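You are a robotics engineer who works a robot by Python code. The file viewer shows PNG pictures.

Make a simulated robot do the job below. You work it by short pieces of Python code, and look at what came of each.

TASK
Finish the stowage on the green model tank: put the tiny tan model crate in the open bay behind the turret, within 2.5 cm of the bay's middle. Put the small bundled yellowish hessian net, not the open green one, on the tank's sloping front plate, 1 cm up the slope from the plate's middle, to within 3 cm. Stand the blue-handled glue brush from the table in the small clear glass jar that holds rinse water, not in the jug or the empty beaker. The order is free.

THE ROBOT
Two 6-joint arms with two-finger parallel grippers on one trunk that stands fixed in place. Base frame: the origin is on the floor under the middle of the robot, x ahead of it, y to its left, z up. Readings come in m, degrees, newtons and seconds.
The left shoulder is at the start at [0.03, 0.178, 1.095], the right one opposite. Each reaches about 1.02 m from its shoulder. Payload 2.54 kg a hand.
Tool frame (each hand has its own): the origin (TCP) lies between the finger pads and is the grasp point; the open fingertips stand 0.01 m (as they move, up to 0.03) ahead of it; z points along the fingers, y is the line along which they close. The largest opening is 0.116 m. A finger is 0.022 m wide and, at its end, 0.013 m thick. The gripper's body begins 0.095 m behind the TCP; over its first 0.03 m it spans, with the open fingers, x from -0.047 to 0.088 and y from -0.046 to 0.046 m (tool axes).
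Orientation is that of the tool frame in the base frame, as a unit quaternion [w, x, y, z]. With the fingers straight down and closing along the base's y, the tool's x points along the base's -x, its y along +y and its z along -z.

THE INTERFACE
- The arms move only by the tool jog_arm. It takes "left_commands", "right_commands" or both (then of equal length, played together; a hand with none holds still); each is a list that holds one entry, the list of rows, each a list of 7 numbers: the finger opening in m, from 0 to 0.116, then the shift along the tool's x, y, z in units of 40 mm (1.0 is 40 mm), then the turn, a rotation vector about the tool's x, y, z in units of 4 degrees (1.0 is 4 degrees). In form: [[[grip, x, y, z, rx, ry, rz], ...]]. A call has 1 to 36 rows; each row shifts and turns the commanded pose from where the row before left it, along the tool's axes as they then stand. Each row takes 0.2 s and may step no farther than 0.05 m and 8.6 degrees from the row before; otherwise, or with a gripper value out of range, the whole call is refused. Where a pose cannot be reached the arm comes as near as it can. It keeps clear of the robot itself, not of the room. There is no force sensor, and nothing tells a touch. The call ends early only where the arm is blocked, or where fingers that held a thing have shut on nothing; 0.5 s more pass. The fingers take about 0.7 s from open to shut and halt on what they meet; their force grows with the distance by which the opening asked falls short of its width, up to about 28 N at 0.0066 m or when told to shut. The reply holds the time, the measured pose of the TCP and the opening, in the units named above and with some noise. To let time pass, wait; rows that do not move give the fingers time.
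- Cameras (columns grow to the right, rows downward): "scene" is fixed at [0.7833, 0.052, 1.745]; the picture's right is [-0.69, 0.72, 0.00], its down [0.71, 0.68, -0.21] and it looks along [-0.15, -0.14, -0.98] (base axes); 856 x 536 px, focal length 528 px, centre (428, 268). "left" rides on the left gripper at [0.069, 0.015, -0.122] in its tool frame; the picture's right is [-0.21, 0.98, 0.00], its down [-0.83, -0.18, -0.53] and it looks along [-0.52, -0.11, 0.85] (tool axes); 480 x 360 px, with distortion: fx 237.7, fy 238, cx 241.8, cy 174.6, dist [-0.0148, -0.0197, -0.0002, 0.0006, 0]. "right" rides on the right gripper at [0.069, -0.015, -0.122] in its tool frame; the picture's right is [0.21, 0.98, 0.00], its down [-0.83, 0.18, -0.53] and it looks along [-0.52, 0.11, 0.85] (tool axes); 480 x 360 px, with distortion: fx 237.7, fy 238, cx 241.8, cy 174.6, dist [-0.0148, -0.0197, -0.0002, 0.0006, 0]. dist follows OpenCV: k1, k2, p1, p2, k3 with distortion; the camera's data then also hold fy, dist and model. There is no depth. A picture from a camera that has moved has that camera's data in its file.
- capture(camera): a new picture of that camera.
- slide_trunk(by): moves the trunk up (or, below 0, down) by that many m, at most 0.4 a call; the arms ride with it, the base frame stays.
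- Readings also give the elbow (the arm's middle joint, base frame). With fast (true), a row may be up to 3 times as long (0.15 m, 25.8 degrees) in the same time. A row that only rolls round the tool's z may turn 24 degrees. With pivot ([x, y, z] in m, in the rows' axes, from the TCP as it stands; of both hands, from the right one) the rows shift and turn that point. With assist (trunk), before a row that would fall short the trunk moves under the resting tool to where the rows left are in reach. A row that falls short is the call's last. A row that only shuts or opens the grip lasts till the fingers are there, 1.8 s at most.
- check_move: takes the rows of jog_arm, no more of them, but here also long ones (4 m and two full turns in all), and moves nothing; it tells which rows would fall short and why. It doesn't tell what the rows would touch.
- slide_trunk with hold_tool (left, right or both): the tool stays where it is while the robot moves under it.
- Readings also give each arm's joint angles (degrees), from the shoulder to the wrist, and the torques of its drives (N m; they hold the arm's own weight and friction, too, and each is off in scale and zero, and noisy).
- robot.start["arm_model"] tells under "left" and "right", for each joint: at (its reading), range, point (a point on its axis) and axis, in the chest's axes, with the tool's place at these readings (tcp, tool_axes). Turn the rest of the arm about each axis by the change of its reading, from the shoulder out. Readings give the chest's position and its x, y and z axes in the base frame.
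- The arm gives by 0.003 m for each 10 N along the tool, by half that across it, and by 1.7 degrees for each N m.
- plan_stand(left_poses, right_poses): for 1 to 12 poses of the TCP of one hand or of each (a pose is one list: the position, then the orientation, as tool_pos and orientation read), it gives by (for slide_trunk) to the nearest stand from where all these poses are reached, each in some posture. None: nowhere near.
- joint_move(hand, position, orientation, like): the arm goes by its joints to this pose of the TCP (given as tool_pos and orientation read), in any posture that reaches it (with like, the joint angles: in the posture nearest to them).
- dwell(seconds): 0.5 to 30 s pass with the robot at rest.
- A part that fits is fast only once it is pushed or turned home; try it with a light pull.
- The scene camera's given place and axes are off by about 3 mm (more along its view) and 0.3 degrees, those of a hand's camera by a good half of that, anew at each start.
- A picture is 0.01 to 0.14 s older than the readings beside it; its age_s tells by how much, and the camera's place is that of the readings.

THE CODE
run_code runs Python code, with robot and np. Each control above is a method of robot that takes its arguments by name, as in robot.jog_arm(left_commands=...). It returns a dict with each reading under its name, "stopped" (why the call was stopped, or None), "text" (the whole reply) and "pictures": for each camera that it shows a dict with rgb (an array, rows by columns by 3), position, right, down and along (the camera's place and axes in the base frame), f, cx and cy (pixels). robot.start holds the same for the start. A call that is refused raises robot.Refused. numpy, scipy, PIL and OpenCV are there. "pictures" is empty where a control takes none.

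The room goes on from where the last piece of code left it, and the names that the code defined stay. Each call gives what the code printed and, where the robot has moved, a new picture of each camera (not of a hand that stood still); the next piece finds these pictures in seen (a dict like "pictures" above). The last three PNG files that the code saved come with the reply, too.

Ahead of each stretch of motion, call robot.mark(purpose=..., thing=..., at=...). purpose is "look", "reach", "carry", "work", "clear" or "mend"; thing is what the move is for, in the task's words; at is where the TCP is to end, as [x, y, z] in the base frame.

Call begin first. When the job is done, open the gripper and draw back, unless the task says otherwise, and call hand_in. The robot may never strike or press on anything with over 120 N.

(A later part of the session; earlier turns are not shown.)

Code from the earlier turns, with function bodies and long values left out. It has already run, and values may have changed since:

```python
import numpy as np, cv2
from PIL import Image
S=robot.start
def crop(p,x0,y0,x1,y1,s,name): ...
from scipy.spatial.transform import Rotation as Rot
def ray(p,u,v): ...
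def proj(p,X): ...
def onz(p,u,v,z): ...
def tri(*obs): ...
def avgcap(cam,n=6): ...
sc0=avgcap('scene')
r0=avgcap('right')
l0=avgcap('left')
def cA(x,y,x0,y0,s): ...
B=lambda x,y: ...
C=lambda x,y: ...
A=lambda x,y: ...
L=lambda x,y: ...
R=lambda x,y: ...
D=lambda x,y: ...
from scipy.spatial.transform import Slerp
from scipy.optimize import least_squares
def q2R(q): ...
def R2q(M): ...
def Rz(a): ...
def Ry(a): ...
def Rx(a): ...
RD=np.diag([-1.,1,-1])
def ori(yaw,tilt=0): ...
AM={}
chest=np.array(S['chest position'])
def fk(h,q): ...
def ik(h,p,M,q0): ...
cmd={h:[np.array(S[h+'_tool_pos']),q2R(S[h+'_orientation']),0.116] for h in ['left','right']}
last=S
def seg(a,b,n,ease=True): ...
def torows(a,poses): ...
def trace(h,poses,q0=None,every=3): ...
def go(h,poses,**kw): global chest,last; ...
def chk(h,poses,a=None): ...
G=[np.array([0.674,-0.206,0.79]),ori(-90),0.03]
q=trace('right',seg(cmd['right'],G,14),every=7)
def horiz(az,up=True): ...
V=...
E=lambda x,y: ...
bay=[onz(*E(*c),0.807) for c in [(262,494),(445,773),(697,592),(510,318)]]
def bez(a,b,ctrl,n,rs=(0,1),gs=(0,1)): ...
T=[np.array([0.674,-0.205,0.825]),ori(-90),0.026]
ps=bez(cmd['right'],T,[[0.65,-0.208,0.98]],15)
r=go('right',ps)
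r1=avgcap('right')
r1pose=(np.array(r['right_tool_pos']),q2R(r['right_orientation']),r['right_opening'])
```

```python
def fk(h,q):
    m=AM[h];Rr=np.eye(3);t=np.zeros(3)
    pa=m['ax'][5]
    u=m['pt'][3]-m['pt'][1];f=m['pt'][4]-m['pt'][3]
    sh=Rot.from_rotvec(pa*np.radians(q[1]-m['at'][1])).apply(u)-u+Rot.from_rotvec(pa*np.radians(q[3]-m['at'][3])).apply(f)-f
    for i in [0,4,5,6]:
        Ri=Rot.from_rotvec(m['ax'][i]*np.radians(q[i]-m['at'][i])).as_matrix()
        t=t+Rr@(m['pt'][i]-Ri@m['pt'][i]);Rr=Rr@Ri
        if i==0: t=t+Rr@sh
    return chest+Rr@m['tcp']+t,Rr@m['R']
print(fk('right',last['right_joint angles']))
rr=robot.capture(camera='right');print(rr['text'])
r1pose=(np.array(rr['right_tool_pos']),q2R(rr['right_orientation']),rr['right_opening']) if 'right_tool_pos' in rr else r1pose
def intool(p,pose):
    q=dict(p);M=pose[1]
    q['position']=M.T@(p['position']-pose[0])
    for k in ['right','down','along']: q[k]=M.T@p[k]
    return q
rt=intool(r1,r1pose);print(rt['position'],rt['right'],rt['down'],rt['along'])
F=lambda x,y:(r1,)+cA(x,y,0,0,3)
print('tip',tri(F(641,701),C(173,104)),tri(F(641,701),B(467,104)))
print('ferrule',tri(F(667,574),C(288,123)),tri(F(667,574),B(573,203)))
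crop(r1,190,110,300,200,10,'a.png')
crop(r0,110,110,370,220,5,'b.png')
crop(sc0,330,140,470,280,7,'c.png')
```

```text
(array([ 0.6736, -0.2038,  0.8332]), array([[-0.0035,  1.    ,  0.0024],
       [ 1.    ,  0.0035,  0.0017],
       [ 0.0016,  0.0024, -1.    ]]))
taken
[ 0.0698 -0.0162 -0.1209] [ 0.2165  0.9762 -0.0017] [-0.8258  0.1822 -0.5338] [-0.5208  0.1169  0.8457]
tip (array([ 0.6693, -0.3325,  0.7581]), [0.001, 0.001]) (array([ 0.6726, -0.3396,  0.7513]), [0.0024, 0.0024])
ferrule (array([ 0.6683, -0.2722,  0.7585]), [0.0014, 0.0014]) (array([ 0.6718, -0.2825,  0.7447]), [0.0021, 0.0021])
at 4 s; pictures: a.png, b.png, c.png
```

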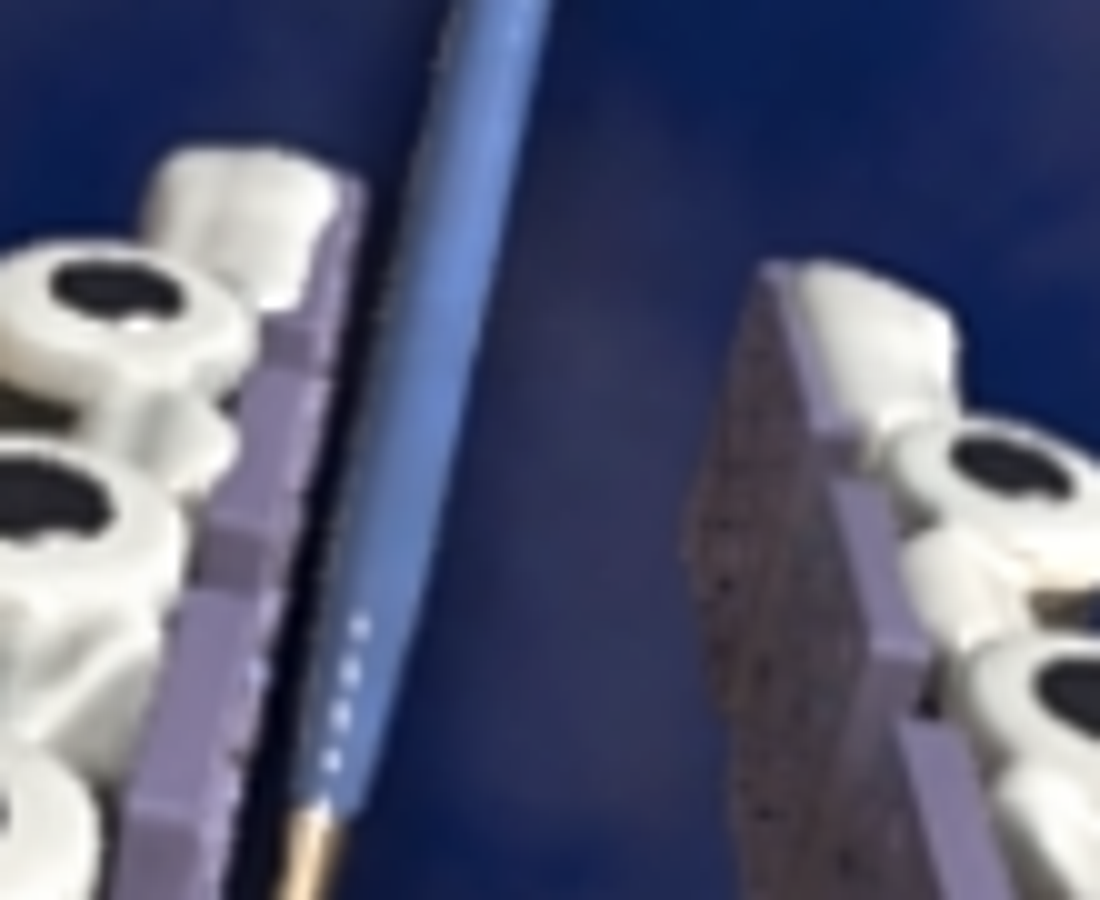

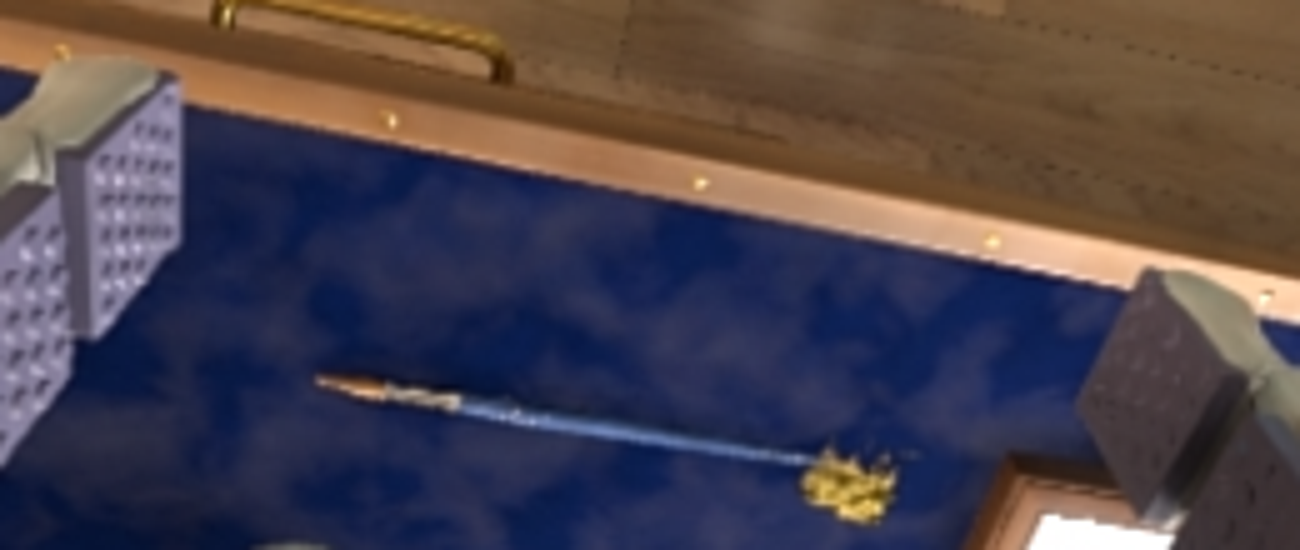

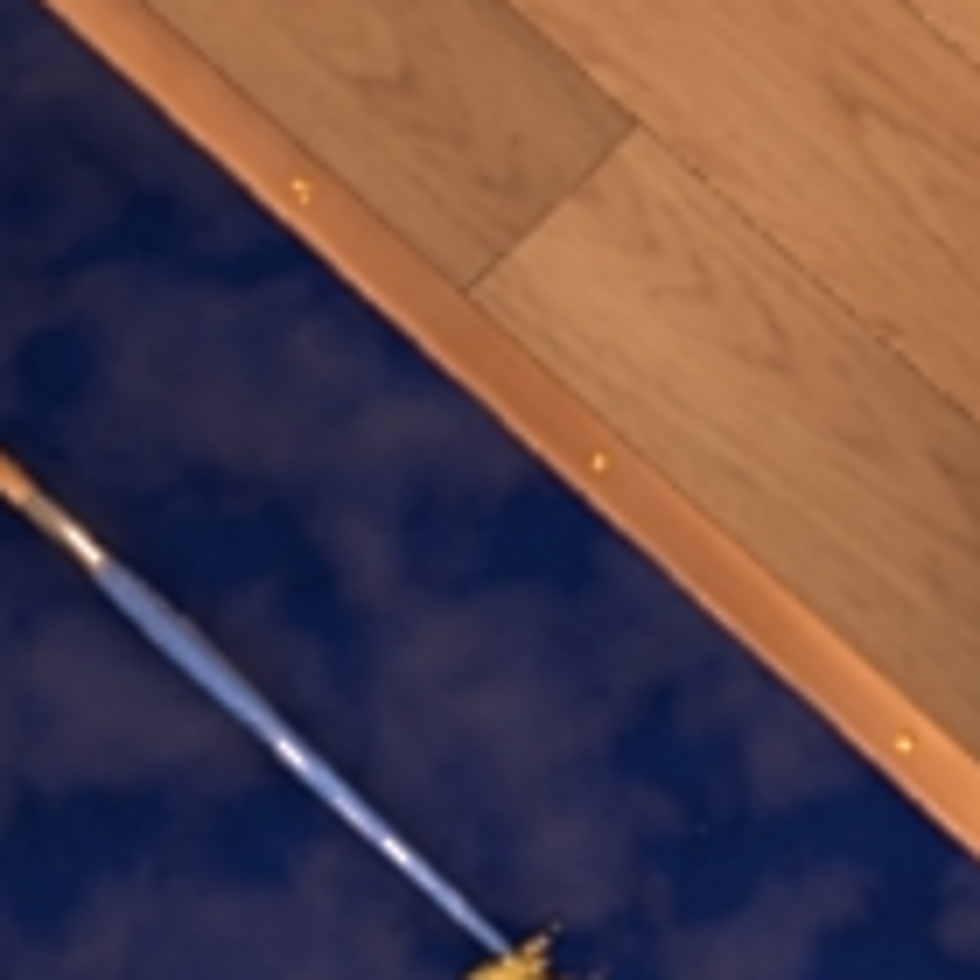

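```python
def ony(p,u,v,y):
    o,d=ray(p,u,v); return o+d*(y-o[1])/d[1]
rt0=intool(S['pictures']['right'],(np.array(S['right_tool_pos']),q2R(S['right_orientation'])))
print(rt0['position'],rt0['right'],rt0['down'],rt0['along'])
lt0=intool(S['pictures']['left'],(np.array(S['left_tool_pos']),q2R(S['left_orientation'])))
print(lt0['position'],lt0['right'],lt0['down'],lt0['along'])
for i in range(4): print(robot.capture(camera='right')['pictures']['right']['position'])
for (x,y,yy) in [(365,182,-.0132),(762,265,.0132),(685,535,.0132)]: print(ony(rt,*cA(x,y,190,110,10),yy))
for (x,y,yy) in [(182,80,-.058),(182,245,-.058),(1145,270,.058),(1078,412,.058)]: print(ony(rt0,*cA(x,y,110,110,5),yy))
def projN(p,X):
    d=np.asarray(X,float)-p['position']
    x=(d@p['right'])/(d@p['along']);y=(d@p['down'])/(d@p['along'])
    if 'dist' in p:
        k1,k2,p1,p2,k3=p['dist'];r2=np.minimum(x*x+y*y,2.5);s=1+k1*r2+k2*r2*r2
        x,y=x*s+2*p1*x*y+p2*(r2+2*x*x),y*s+p1*(r2+2*y*y)+2*p2*x*y
        return np.stack([p['cx']+p['f']*x,p['cy']+p['fy']*y],-1)
    return np.stack([p['cx']+p['f']*x,p['cy']+p['f']*y],-1)
def ortho(p,x0,x1,y0,y1,z,res):
    xs=np.arange(x0,x1,res);ys=np.arange(y0,y1,res)
    X,Y=np.meshgrid(xs,ys,indexing='ij');uv=projN(p,np.stack([X,Y,np.full_like(X,z)],-1)).astype(np.float32)
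    return cv2.remap(p['rgb'],uv[...,0],uv[...,1],cv2.INTER_CUBIC)
ims=[ortho(p,0.54,1.0,-0.55,0.35,0.75,0.001) for p in (sc0,r0,r1,l0)]
Image.fromarray(np.vstack([np.hstack(ims[:2]),np.hstack(ims[2:])])).save('a.png')
```

```text
[ 0.0705 -0.0138 -0.121 ] [ 0.2148  0.9766 -0.0004] [-0.8271  0.1816 -0.5319] [-0.5194  0.1145  0.8469]
[ 0.0683  0.014  -0.1213] [-0.2139  0.9768 -0.0012] [-0.8259 -0.1815 -0.5338] [-0.5216 -0.1132  0.8456]
[ 0.6583 -0.1345  0.948 ]
[ 0.6583 -0.1345  0.948 ]
[ 0.6583 -0.1345  0.948 ]
[ 0.6583 -0.1345  0.948 ]
[ 0.0008 -0.0132  0.0553]
[0.012  0.0132 0.0266]
[-0.0086  0.0132  0.0257]
[ 0.0101 -0.058   0.0117]
[-0.0125 -0.058   0.0122]
[0.0145 0.058  0.0031]
[-0.0065  0.058   0.0022]
at 4 s; pictures: a.png
```

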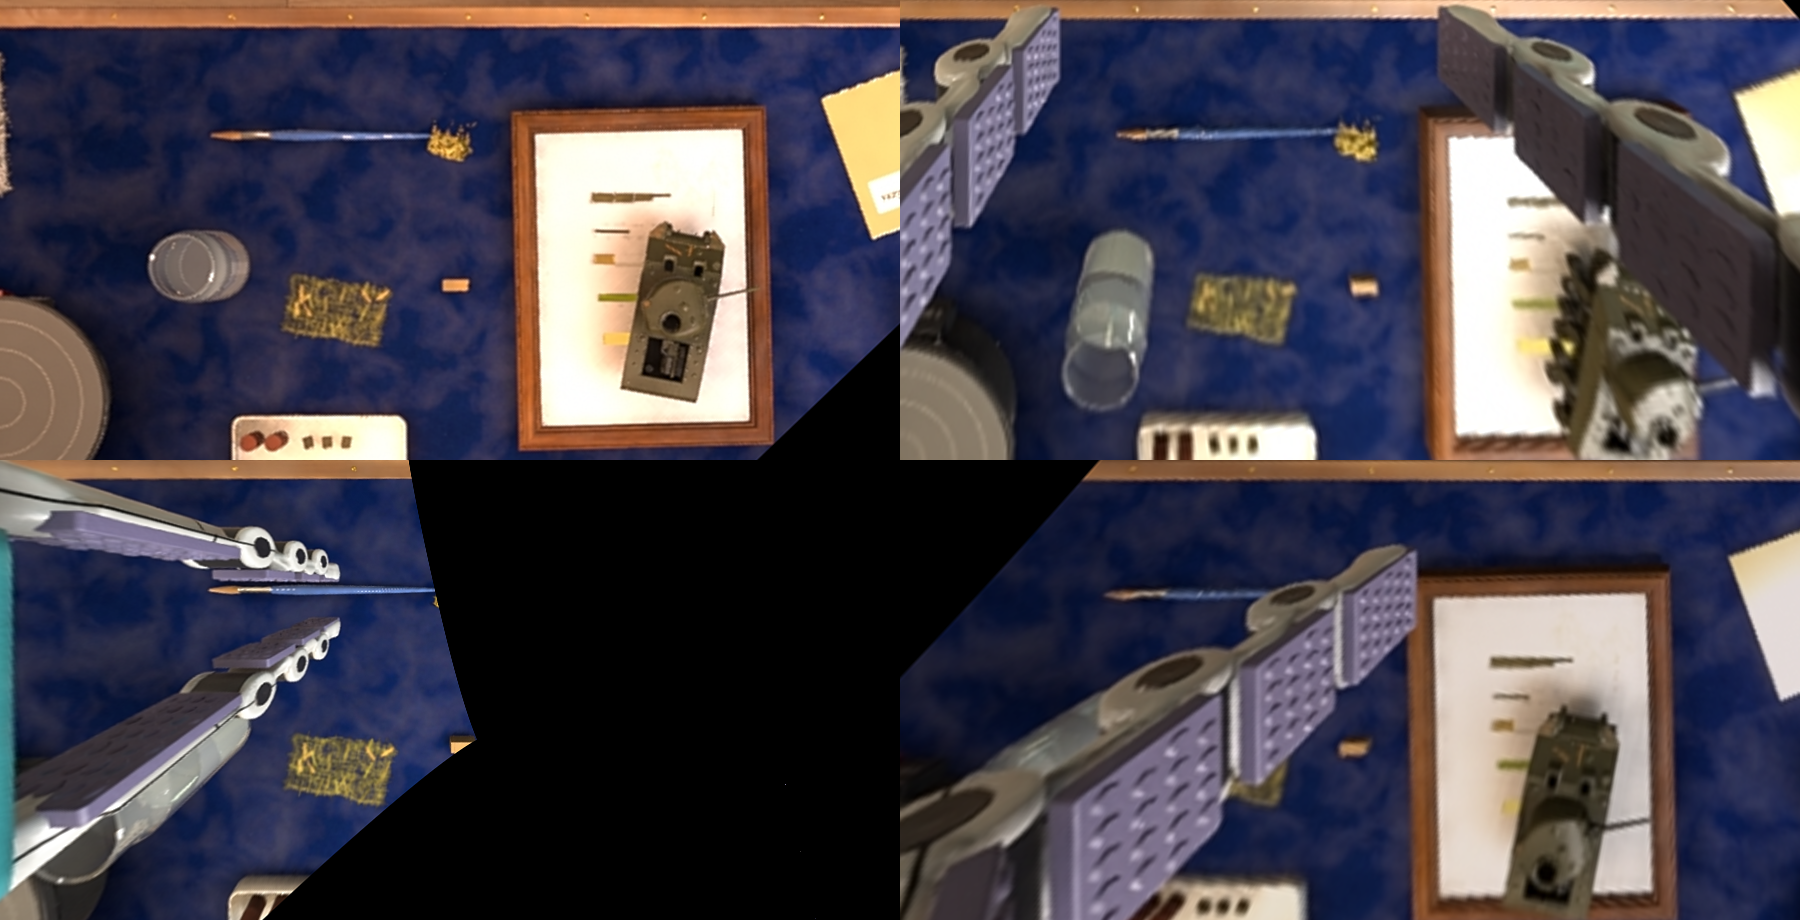

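```python
def bluemask(im):
    f=im.astype(float);m=(f[...,2]>f[...,0]+8)&(f[...,2]>f[...,1]+8)&(f[...,0]<88)&(f[...,2]>30)&(f[...,2]<150)
    return cv2.erode(m.astype(np.uint8),np.ones((7,7)))>0
def matches(pa,pb,z=0.75,w=20,s=9,thr=0.85):
    x0,y0=0.56,-0.55
    a=ortho(pa,x0,1.1,y0,0.45,z,0.001);b=ortho(pb,x0,1.1,y0,0.45,z,0.001)
    ma,mb=bluemask(a),bluemask(b)
    ga=cv2.GaussianBlur(a[...,:2].astype(np.float32).sum(-1),(0,0),1.5);gb=cv2.GaussianBlur(b[...,:2].astype(np.float32).sum(-1),(0,0),1.5)
    out=[]
    for i in range(w+s,a.shape[0]-w-s,15):
        for j in range(w+s,a.shape[1]-w-s,15):
            if not mb[i-w:i+w+1,j-w:j+w+1].all() or ma[i-w-4:i+w+5,j-w-4:j+w+5].mean()<0.995: continue
            c=cv2.matchTemplate(ga[i-w-s:i+w+s+1,j-w-s:j+w+s+1],gb[i-w:i+w+1,j-w:j+w+1],cv2.TM_CCOEFF_NORMED)
            k,l=np.unravel_index(c.argmax(),c.shape)
            if c[k,l]<thr or k in(0,2*s) or l in (0,2*s): continue
            dk=k-s+0.5*(c[k-1,l]-c[k+1,l])/(c[k-1,l]-2*c[k,l]+c[k+1,l]);dl=l-s+0.5*(c[k,l-1]-c[k,l+1])/(c[k,l-1]-2*c[k,l]+c[k,l+1])
            out.append(np.r_[projN(pa,[x0+(i+dk)*.001,y0+(j+dl)*.001,z]),projN(pb,[x0+i*.001,y0+j*.001,z])])
    return np.array(out).reshape(-1,4)
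def adj(p,d):
    q=dict(p);M=np.c_[p['right'],p['down'],p['along']]
    q['position']=p['position']+M@d[:3];N=M@Rot.from_rotvec(d[3:]).as_matrix()
    q['right'],q['down'],q['along']=N.T;return q
def nom(h):
    sg=-1 if h=='right' else 1
    q=dict(r0);q['position']=np.array([0.0692,sg*0.015,-0.1217])
    ri=np.array([-sg*0.2145,0.9767,0]);al=np.array([-0.5205,-sg*0.1143,0.8462]);al-=ri*(al@ri);ri/=np.linalg.norm(ri);al/=np.linalg.norm(al)
    q['right'],q['along'],q['down']=ri,al,np.cross(al,ri);return q
views={'r0':('right',r0),'r1':('right',r1),'l0':('left',l0)}
MM={k:matches(sc0,v[1]) for k,v in views.items()};print({k:len(v) for k,v in MM.items()})
# finger obs: hand, group, opening, sx, sy, u, v
FO=[('right','n',0.0264,1,-1)+cA(365,182,190,110,10),('right','n',0.0264,1,1)+cA(762,265,190,110,10),('right','n',0.0264,-1,1)+cA(685,535,190,110,10),
    ('right','o',0.116,1,-1)+cA(182,80,110,110,5),('right','o',0.116,-1,-1)+cA(182,245,110,110,5),('right','o',0.116,1,1)+cA(1145,270,110,110,5),('right','o',0.116,-1,1)+cA(1078,412,110,110,5)]
def BA():
    global CAL,V,ZT,SC
    vk=list(views);gk=sorted({f[1] for f in FO})
    def unpack(x):
        return {'scene':x[:6],'right':x[6:12],'left':x[12:18]},x[18],x[19],{k:x[20+6*i:26+6*i] for i,k in enumerate(vk)},dict(zip(gk,x[20+6*len(vk):]))
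    def res(x):
        c,z,w,dv,zt=unpack(x);sc=adj(sc0,c['scene']);o=[]
        o+=list(c['scene']/np.r_[.003,.003,.005,[.0052]*3])
        for h in('left','right'): o+=list(c[h]/np.r_[.0018,.0018,.003,[.003]*3])
        o.append((w-0.0107)/0.0005)
        for k in vk:
            h,p=views[k];q=adj(p,c[h]+dv[k]);o+=list(dv[k]/np.r_[[.0008]*3,[.0015]*3]);m=MM[k]
            if len(m)==0: continue
            d=sc['along']+np.outer((m[:,0]-sc['cx'])/sc['f'],sc['right'])+np.outer((m[:,1]-sc['cy'])/sc['f'],sc['down'])
            X=sc['position']+d*((z-sc['position'][2])/d[:,2])[:,None]
            sig=0.3+0.0005*238/np.linalg.norm(X-q['position'],axis=1)
            e=((projN(q,X)-m[:,2:])/sig[:,None]).ravel();o+=list(np.sign(e)*np.sqrt(2*(np.sqrt(1+e*e)-1)))
        for h,g,op,sx,sy,u,v in FO: o+=list((projN(adj(nom(h),c[h]),[sx*w,sy*op/2,zt[g]])-[u,v])/0.8)
        return np.array(o)
    x0=np.r_[np.zeros(18),0.75,0.0107,np.zeros(6*len(vk)),[0.02]*len(gk)]
    r=least_squares(res,x0,x_scale=0.001);c,z,w,dv,zt=unpack(r.x);sd=np.sqrt(np.diag(np.linalg.inv(r.jac.T@r.jac)))
    print('cost',2*r.cost,len(r.fun),'table',z,sd[18],'w',w,'tips',zt,sd[-len(gk):]);print(c);print(dv);print(r.fun[-2*len(FO):].round(1))
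    CAL=c;ZT=z;SC=adj(sc0,c['scene']);V={k:adj(views[k][1],c[views[k][0]]+dv[k]) for k in vk}
BA()
def O(v,x,y,x0=0,y0=0,s=1): return (SC if v=='s' else V[v],)+cA(x,y,x0,y0,s)
print('tip',tri(O('r1',641,701,0,0,3),O('r0',173,104,130,160,4),O('s',467,104,230,180,5)))
print('ferrule',tri(O('r1',667,574,0,0,3),O('r0',288,123,130,160,4),O('s',573,203,230,180,5)))
for xy in [(793,5),(757,180),(729,310),(703,420),(667,574)]: print(onz(*O('r1',*xy,0,0,3),ZT+0.005))
```

```text
{'r0': 287, 'r1': 141, 'l0': 261}
cost 71.34702946213001 1429 table 0.7515696316299999 0.00199448656026735 w 0.010720432474909647 tips {'n': np.float64(0.026307884486887704), 'o': np.float64(0.005360588250879092)} [0.002  0.0018]
{'scene': array([-0.0003, -0.0031, -0.0062, -0.0005,  0.0081,  0.0004]), 'right': array([-0.0007,  0.0003,  0.0005, -0.0002, -0.0008,  0.0007]), 'left': array([-0.0003, -0.0012,  0.0012,  0.0001, -0.0004, -0.0011])}
{'r0': array([ 0.0003,  0.0002,  0.0002, -0.0006,  0.0006,  0.0002]), 'r1': array([ 0.0001,  0.0002,  0.    ,  0.0004, -0.0005, -0.0002]), 'l0': array([-0.0001, -0.0002,  0.0001,  0.    , -0.0001, -0.0003])}
[ 0.7  0.1 -0.2 -0.2 -0.6  0.3 -0.1 -0.2 -0.3 -0.1  0.3  0.5 -0.2 -0.5]
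tip (array([ 0.6685, -0.3324,  0.7596]), [0.0005, 0.0006, 0.0004])
ferrule (array([ 0.6679, -0.2727,  0.7599]), [0.0006, 0.0013, 0.0008])
[ 0.6683 -0.1182  0.7566]
[ 0.6691 -0.1543  0.7566]
[ 0.6694 -0.1866  0.7566]
[ 0.669  -0.2192  0.7566]
[ 0.6684 -0.2757  0.7566]
at 4 s; pictures: none, as the robot has not moved
```

```python
T=[np.array([0.669,-0.200,0.7793]),ori(-90),0.026]
ps=bez(cmd['right'],T,[[0.669,-0.200,0.805]],6)
ps+=[[T[0],T[1],0.026],[T[0],T[1],0.0]]
robot.mark(purpose='reach',thing='blue-handled glue brush',at=list(map(float,T[0])))
r=go('right',ps)
r2=avgcap('right');r2pose=(np.array(r['right_tool_pos']),q2R(r['right_orientation']),r['right_opening'])
crop(r2,160,0,340,270,4,'a.png')
```

```text
stopped None t 6.7 pos [ 0.669  -0.1984  0.7804] err [0.     0.0016 0.0011] rot err [0.08 0.24 0.16] open 0.0076
 q [1.9, 61.4, 0.0, 136.2, 0.1, 90.0, 87.9] tau [-0.13, -26.63, -0.87, -10.77, -0.03, -0.02, -0.07] chest [0.0038, -0.0001, 1.094]
at 7 s; pictures: scene, right, a.png
```

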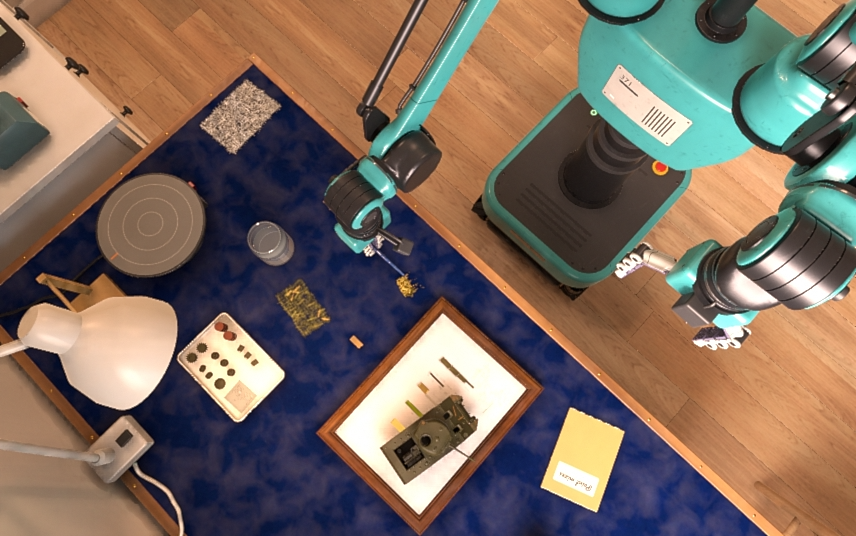

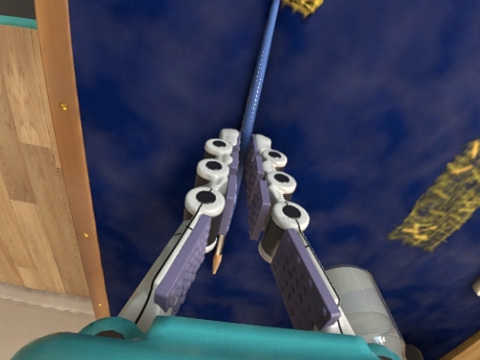

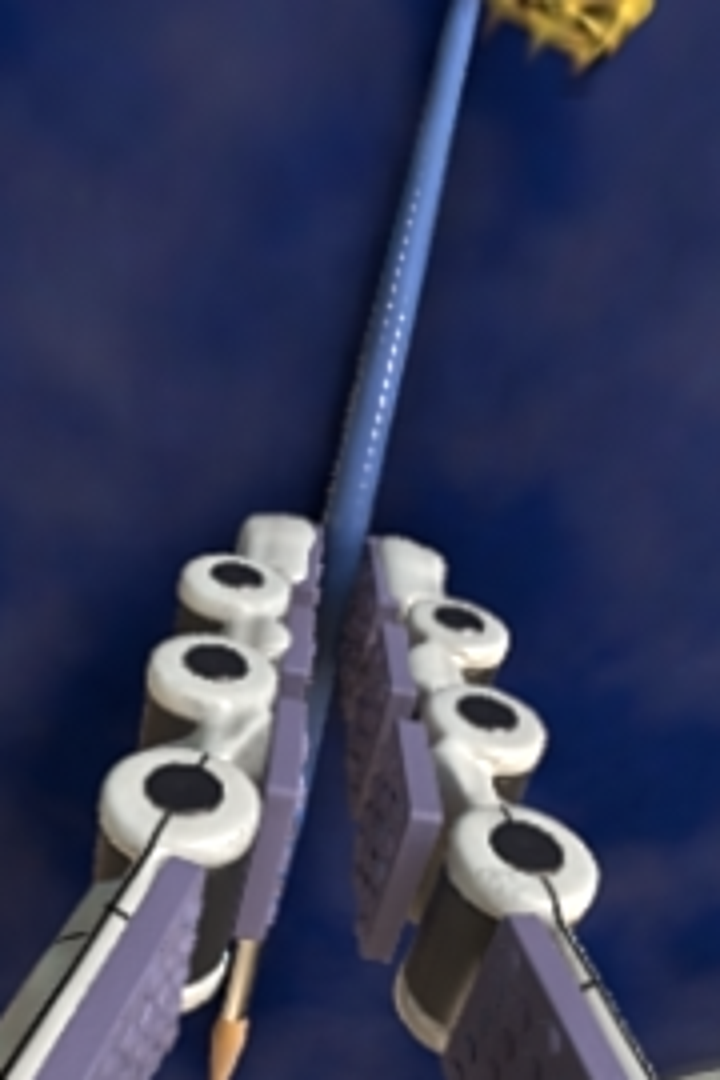

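```python
views['r2']=('right',r2);MM['r2']=matches(sc0,r2);print(len(MM['r2']));BA()
tipW=tri(O('r1',641,701,0,0,3),O('r0',173,104,130,160,4),O('s',467,104,230,180,5),O('r2',214,273.5));print(tipW)
rimS=[(340,132),(480,180),(568,330),(530,470),(430,555),(310,578),(200,540),(108,380),(160,230)]
rimR=[(105,610),(140,690),(230,738),(350,752),(450,725),(495,650),(150,535)]
def rimres(x):
    o=[]
    for v,pts,c in [('s',rimS,(240,212,14)),('r0',rimR,(140,212,14)),('r1',[(1143,935),(1120,968),(1070,985),(1120,905)],(0,0,3))]:
        for p in pts: o.append(np.linalg.norm(onz(*O(v,*p,*c),x[2])[:2]-x[:2])-x[3])
    return o
jr=least_squares(rimres,[0.8,-0.33,0.83,0.03]);print(jr.x,jr.fun);JAR=jr.x
tipT=r2pose[1].T@(tipW[0]-r2pose[0]);print(tipT)
az=20
fw=np.array([np.cos(np.radians(az)),np.sin(np.radians(az)),0])
def bori(lean): return Rz(az)@Ry(lean)@horiz(0)
def bpose(tip,lean,g=0): M=bori(lean);return [np.array(tip)-M@tipT,M,g]
Jc=np.array([JAR[0],JAR[1],0])
U=bpose(Jc+fw*0.0+[0,0,JAR[2]+0.02],12)
Fi=bpose(Jc-fw*0.021+[0,0,ZT+0.010],27)
a=cmd['right'];up=[a[0]+[0,0,0.03],a[1],0]
ps=[[a[0]+[0,0,z],a[1],0] for z in (0.005,0.015,0.03)]+bez(up,U,[up[0]+[0,0,0.12],U[0]+[-0.04,0.02,0.03]],19)
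chk('right',ps+seg(U,Fi,8));trace('right',ps+seg(U,Fi,8))
for p,M,g in ps+seg(U,Fi,8):
    t=p+M@tipT;d=M[:,0]
    print(t.round(3),np.linalg.norm(t[:2]-JAR[:2]).round(3), ((t+d*(JAR[2]-t[2])/d[2]-Jc)@fw).round(4) if d[2]>0.8 else '')
```

```text
80
cost 100.63056571387143 1595 table 0.7519379245406205 0.0019039354249938425 w 0.010710566706408563 tips {'n': np.float64(0.026396542977275), 'o': np.float64(0.0054997944936229495)} [0.002  0.0018]
{'scene': array([-0.0004, -0.0032, -0.006 , -0.0007,  0.0083,  0.0003]), 'right': array([-0.0007,  0.0003,  0.0007, -0.0002, -0.0008,  0.0003]), 'left': array([-0.0003, -0.001 ,  0.0012,  0.0001, -0.0004, -0.0011])}
{'r0': array([ 0.0004,  0.0005,  0.0002, -0.0008,  0.0006,  0.0005]), 'r1': array([ 0.0002,  0.0003, -0.0005,  0.0003, -0.0003,  0.0001]), 'l0': array([-0.0001, -0.0002,  0.0001,  0.    , -0.0001, -0.0003]), 'r2': array([-0.0004, -0.0001,  0.0007,  0.0001, -0.0002, -0.0008])}
[ 0.7  0.1 -0.2 -0.2 -0.5  0.3 -0.2 -0.3 -0.4 -0.3  0.3  0.5 -0.1 -0.5]
(array([ 0.6688, -0.3321,  0.7597]), [0.0004, 0.0006, 0.0005, 0.0005])
[ 0.7987 -0.3298  0.8366  0.0292] [ 0.001  -0.      0.0004  0.0003 -0.     -0.0003 -0.0005 -0.0001 -0.
  0.0001  0.002   0.0012 -0.0001  0.     -0.0003 -0.0014  0.0001  0.0008
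 -0.0027 -0.0003]
[-0.1337 -0.0005  0.0205]
max step 0.02177190482097603 6.635952194954305 30
every row is in reach
0 [ 0.669 -0.2    0.784] [  2.  62.  -0. 136.   0.  90.  88.] 0.0
3 [ 0.669 -0.2    0.82 ] [  3.  57.   0. 134.   2.  89.  89.] 0.0
6 [ 0.676 -0.208  0.865] [  7.  50.  -0. 132.  11.  83.  92.] 0.0
9 [ 0.696 -0.229  0.918] [ 13.  45.  -0. 130.  24.  76.  94.] 0.0
12 [ 0.728 -0.262  0.963] [ 18.  44.   0. 130.  38.  68.  97.] 0.0
15 [ 0.763 -0.295  0.991] [ 22.  47.   0. 132.  52.  60.  99.] 0.0
18 [ 0.791 -0.318  0.997] [ 23.  51.  -0. 137.  64.  51. 102.] 0.0
21 [ 0.806 -0.328  0.992] [ 23.  56.   0. 141.  72.  44. 103.] 0.0
24 [ 0.811 -0.326  0.957] [ 22.  58.  -0. 141.  65.  45. 108.] 0.0
27 [ 0.816 -0.324  0.911] [ 21.  62.  -0. 141.  56.  47. 115.] 0.0
29 [ 0.819 -0.323  0.89 ] [ 21.  63.  -0. 141.  52.  48. 118.] 0.0
[ 0.669 -0.334  0.764] 0.13 
[ 0.669 -0.334  0.774] 0.13 
[ 0.669 -0.334  0.789] 0.13 
[ 0.665 -0.333  0.795] 0.133 
[ 0.662 -0.333  0.802] 0.137 
[ 0.66  -0.333  0.81 ] 0.139 
[ 0.658 -0.333  0.818] 0.14 
[ 0.659 -0.335  0.827] 0.14 
[ 0.662 -0.336  0.835] 0.137 
[ 0.666 -0.338  0.843] 0.132 
[ 0.674 -0.34   0.85 ] 0.126 
[ 0.683 -0.342  0.856] 0.117 
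[ 0.694 -0.344  0.861] 0.106 
[ 0.706 -0.345  0.865] 0.094 
[ 0.72  -0.346  0.867] 0.081 
[ 0.733 -0.345  0.868] 0.067 -0.0844
[ 0.747 -0.344  0.868] 0.054 -0.0686
[ 0.76  -0.342  0.867] 0.04 -0.0529
[ 0.772 -0.339  0.865] 0.028 -0.0381
[ 0.783 -0.336  0.862] 0.017 -0.0247
[ 0.792 -0.333  0.859] 0.008 -0.0133
[ 0.799 -0.33   0.857] 0.0 -0.0043
[ 0.797 -0.33   0.848] 0.002 -0.0046
[ 0.795 -0.331  0.837] 0.004 -0.0044
[ 0.792 -0.332  0.823] 0.007 -0.0032
[ 0.789 -0.333  0.808] 0.011 -0.0006
[ 0.786 -0.335  0.794] 0.014 0.0032
[ 0.783 -0.336  0.78 ] 0.017 0.0081
[ 0.781 -0.336  0.77 ] 0.019 0.013
[ 0.779 -0.337  0.762] 0.021 0.017
at 7 s; pictures: scene
```

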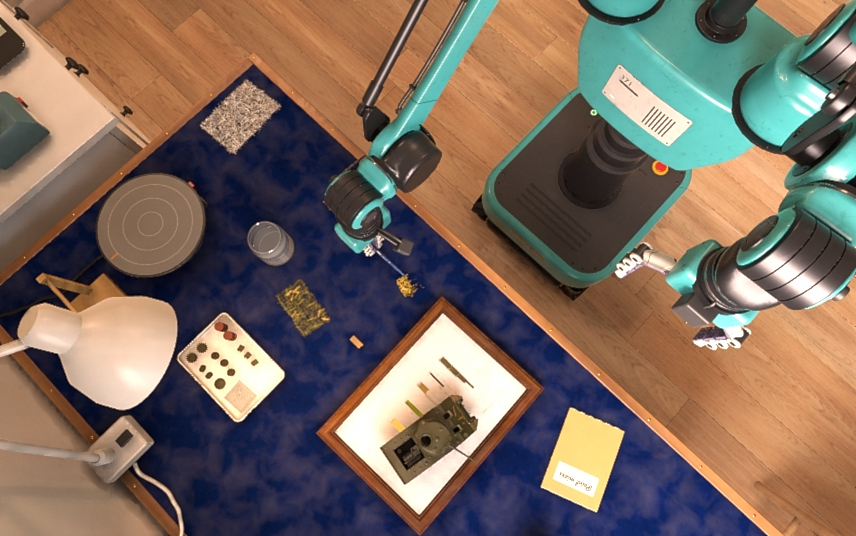

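```python
robot.mark(purpose='carry',thing='blue-handled glue brush',at=list(map(float,Fi[0])))
r=go('right',ps)
r3=avgcap('right');r3pose=(np.array(r['right_tool_pos']),q2R(r['right_orientation']),r['right_opening']);s3=avgcap('scene')
crop(r3,140,180,300,340,6,'a.png');crop(s3,170,160,330,290,6,'b.png');crop(s3,385,265,430,310,18,'c.png')
```

```text
stopped None t 11.6 pos [ 0.8041 -0.3265  0.9921] err [-0.002   0.0011  0.0004] rot err [0.18 0.24 0.05] open 0.0076
 q [22.9, 54.3, 0.0, 141.0, 72.6, 44.3, 102.7] tau [-0.91, -25.73, -0.94, -11.25, 1.21, -0.51, -0.01] chest [0.0034, -0.0011, 1.0942]
at 12 s; pictures: scene, right, a.png, b.png, c.png
```

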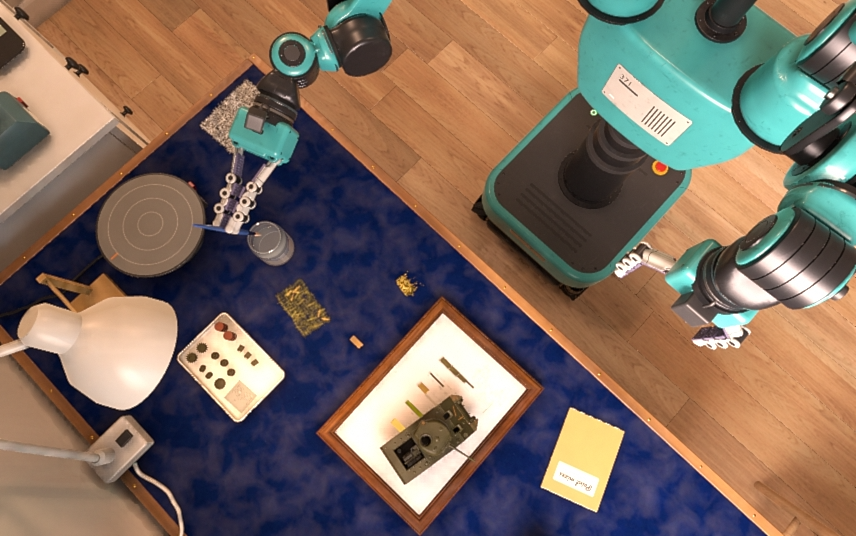

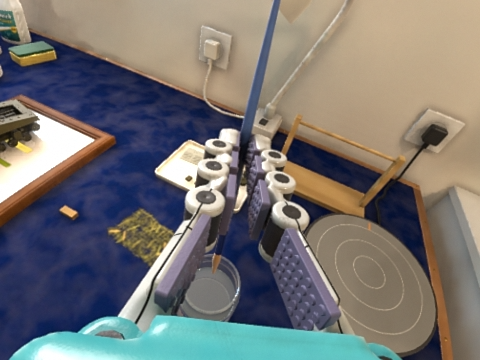

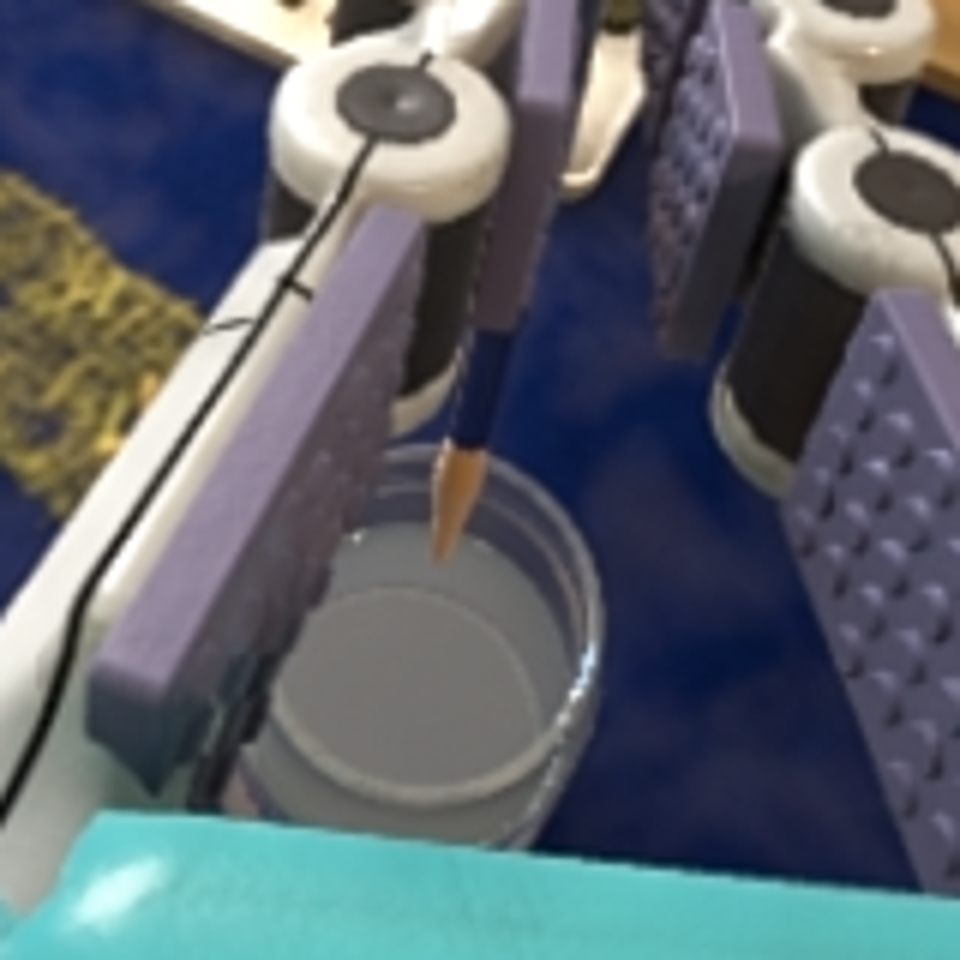

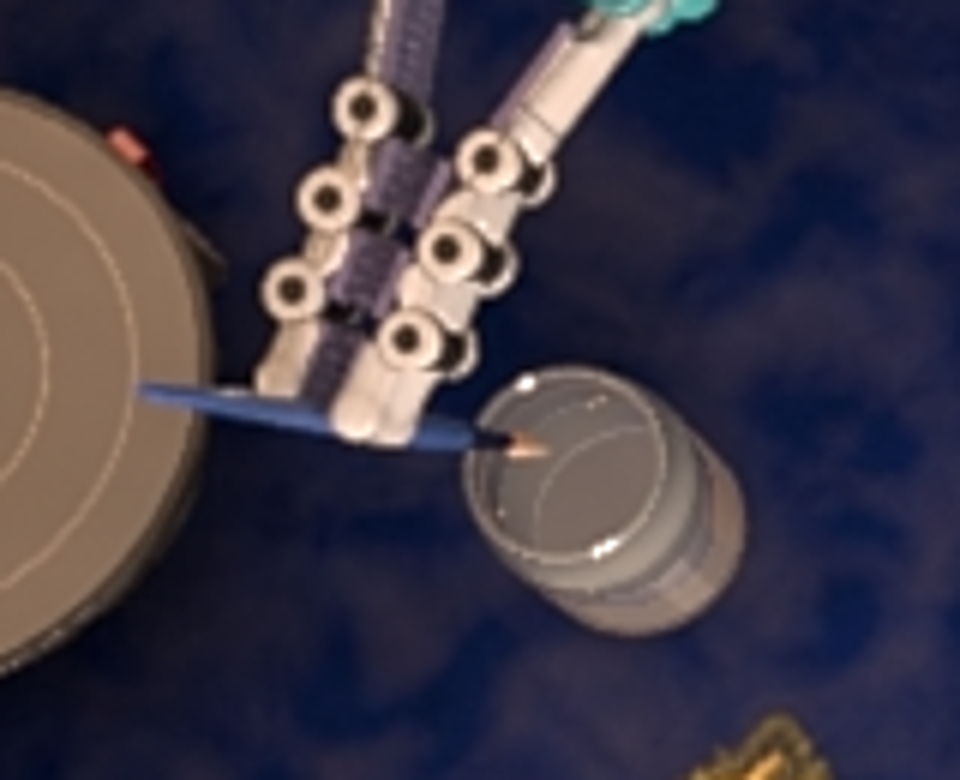

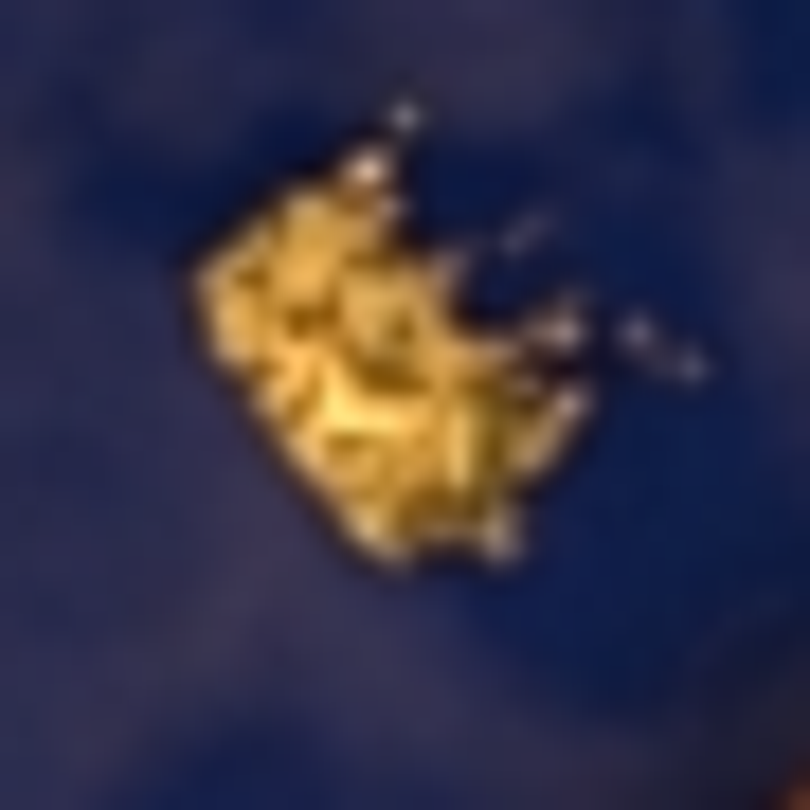

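```python
views['r3']=('right',r3);MM['r3']=matches(sc0,r3);print(len(MM['r3']));BA()
t3=tri(O('r3',441,564,140,180,6),O('s',551,452,170,160,6));print(t3,r3pose[0]+r3pose[1]@tipT)
jr=least_squares(rimres,[0.8,-0.33,0.83,0.03]);print(jr.x)
assert np.linalg.norm(t3[0][:2]-jr.x[:2])<0.006
Fi=bpose(Jc-fw*0.020+[0,0,ZT+0.009],27.5)
r=go('right',seg(cmd['right'],Fi,9))
r4=avgcap('right');s4=avgcap('scene')
crop(r4,140,160,300,340,6,'a.png');crop(s4,180,170,330,300,7,'b.png');crop(r3,0,80,100,230,8,'c.png')
```

```text
135
cost 112.56916097301286 1871 table 0.7506699763957225 0.0010548434424960318 w 0.010719985178351463 tips {'n': np.float64(0.027653013418407788), 'o': np.float64(0.006706097979515096)} [0.0012 0.0009]
{'scene': array([-0.0006, -0.0026, -0.0047, -0.0004,  0.0085,  0.0002]), 'right': array([-0.0007, -0.0004,  0.0017, -0.0003, -0.0009,  0.0003]), 'left': array([-0.0003, -0.0015,  0.0022,  0.0002, -0.0003, -0.0012])}
{'r0': array([ 0.0005,  0.0005,  0.0003, -0.0006,  0.0008,  0.0004]), 'r1': array([ 0.0002,  0.0002, -0.0004,  0.0005, -0.0003,  0.    ]), 'l0': array([-0.0001, -0.0003,  0.0002,  0.0001, -0.0001, -0.0003]), 'r2': array([-0.0004, -0.0002,  0.0008,  0.0002, -0.0002, -0.0009]), 'r3': array([ 0.0002, -0.0003, -0.0005, -0.0002, -0.    ,  0.0003])}
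[ 0.7  0.1 -0.2 -0.2 -0.6  0.3 -0.1 -0.2 -0.3 -0.2  0.3  0.5 -0.2 -0.5]
(array([ 0.7986, -0.3287,  0.8522]), [0.0005, 0.0005]) [ 0.7961 -0.3283  0.8571]
[ 0.7987 -0.3297  0.8353  0.0291]
stopped None t 14.4 pos [ 0.8192 -0.3221  0.8904] err [-0.0018  0.0001  0.0026] rot err [0.23 0.13 0.23] open 0.0076
 q [20.5, 62.6, 0.0, 140.3, 51.5, 47.7, 118.3] tau [-1.62, -27.2, -0.93, -11.86, 0.98, -0.95, 0.01] chest [0.0032, -0.0011, 1.0942]
at 14 s; pictures: scene, right, a.png, b.png, c.png
```

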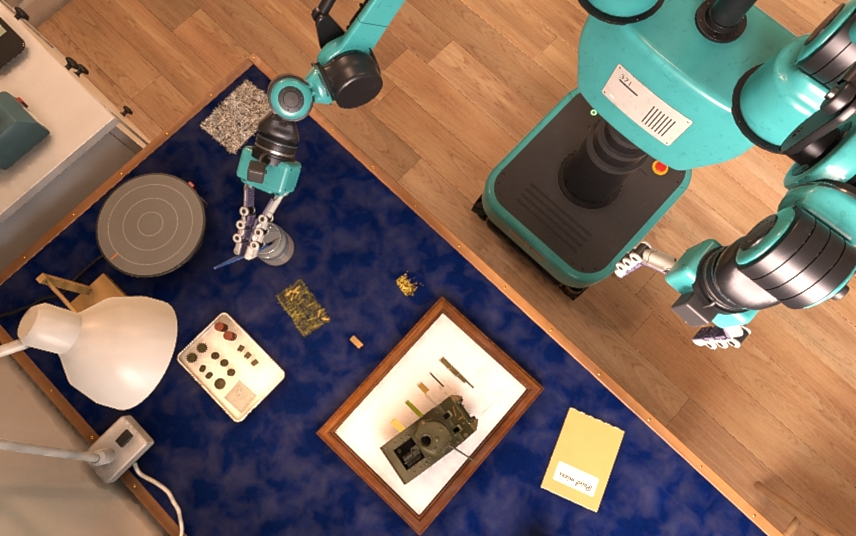

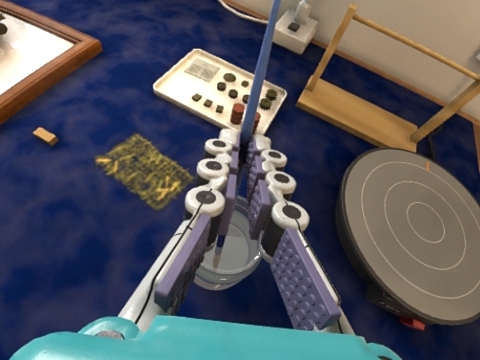

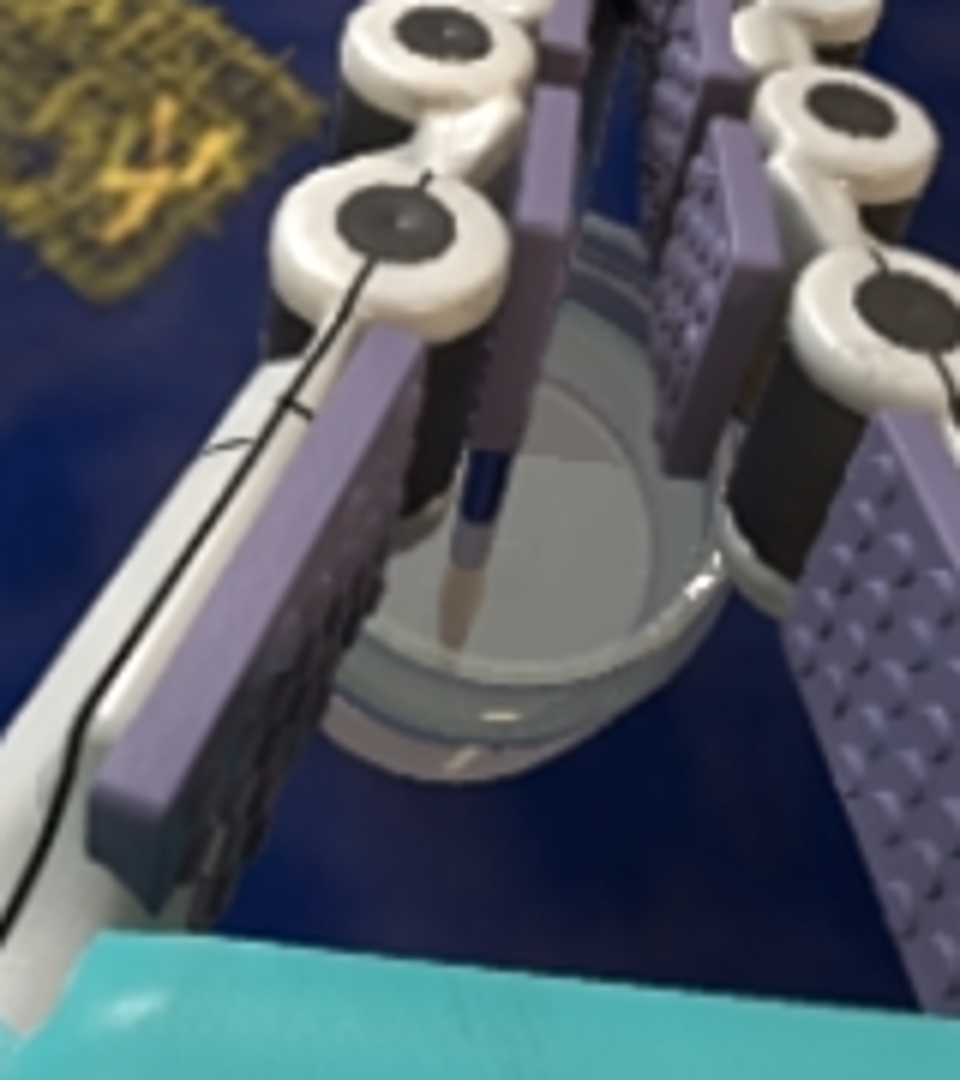

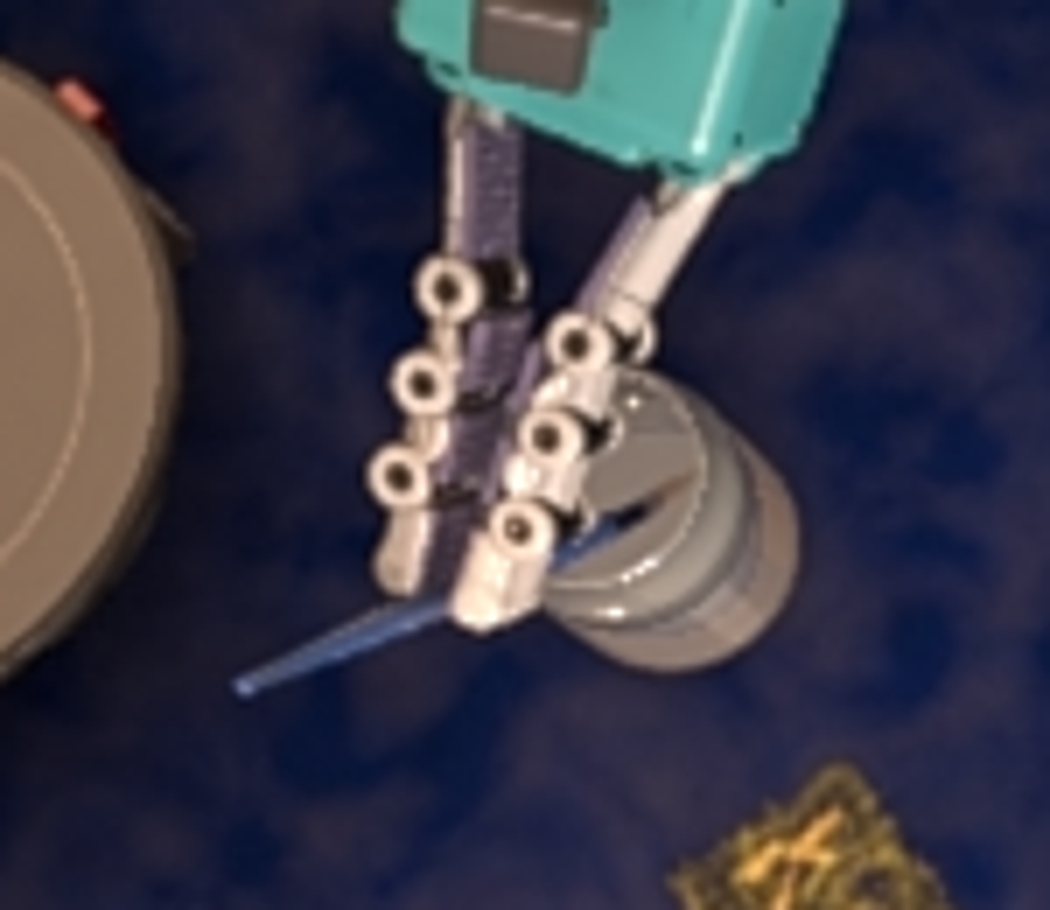

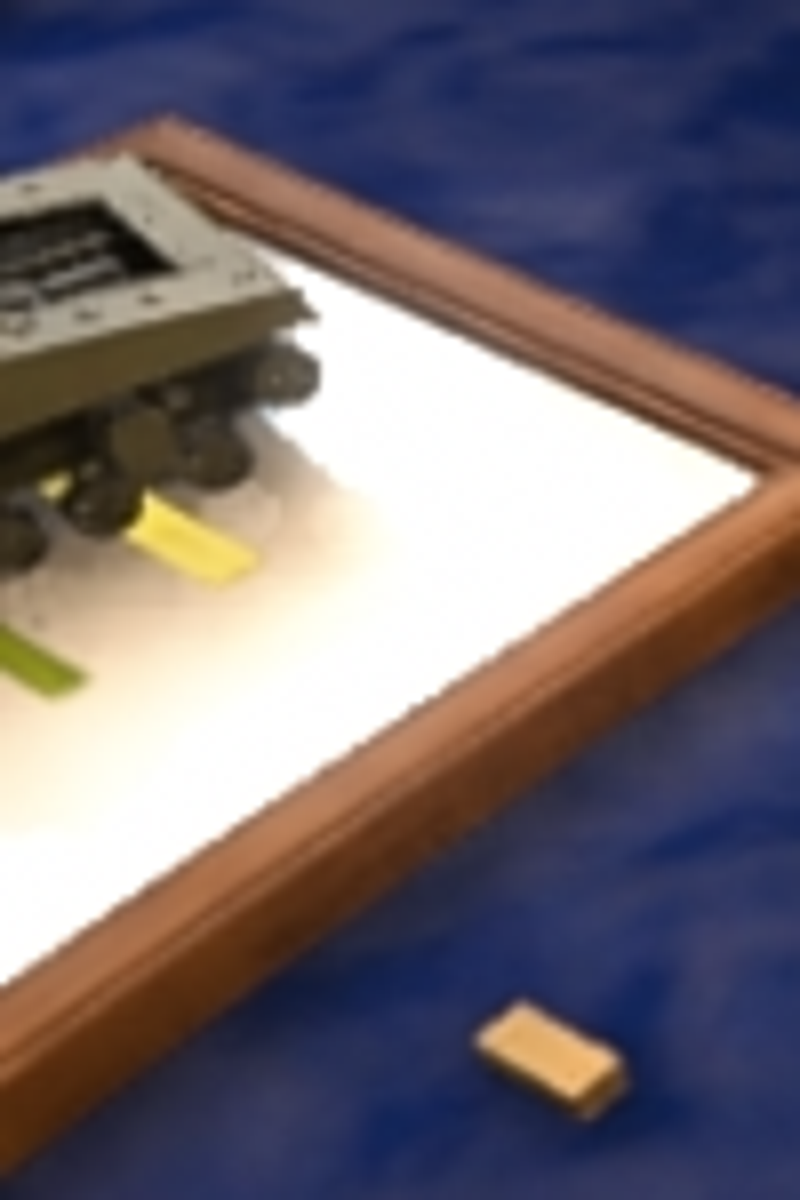

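```python
a=cmd['right']
o=[a[0],a[1],0.04]
T=[np.array([0.68,-0.34,0.98]),Rz(42)@Ry(20)@horiz(0),0.05]
ps=[[a[0],a[1],0.016],o]+bez(o,T,[a[0]-a[1][:,2]*0.08],9)
chk('right',ps)
robot.mark(purpose='clear',thing='blue-handled glue brush',at=list(map(float,T[0])))
r=go('right',ps)
r5=avgcap('right');s5=avgcap('scene')
crop(s5,180,170,330,300,7,'b.png');crop(r5,0,0,480,360,3,'a.png')
```

```text
max step 0.023469913833866155 3.218196148170788 11
every row is in reach
stopped None t 18.0 pos [ 0.6798 -0.3383  0.9802] err [-0.0002  0.0017  0.0002] rot err [ 0.2  -0.03  0.05] open 0.0483
 q [33.4, 49.5, 0.0, 141.9, 69.6, 76.5, 95.0] tau [-0.28, -23.9, -0.65, -10.45, 1.66, -0.13, -0.09] chest [0.0031, -0.0013, 1.0941]
at 18 s; pictures: scene, right, b.png, a.png
```

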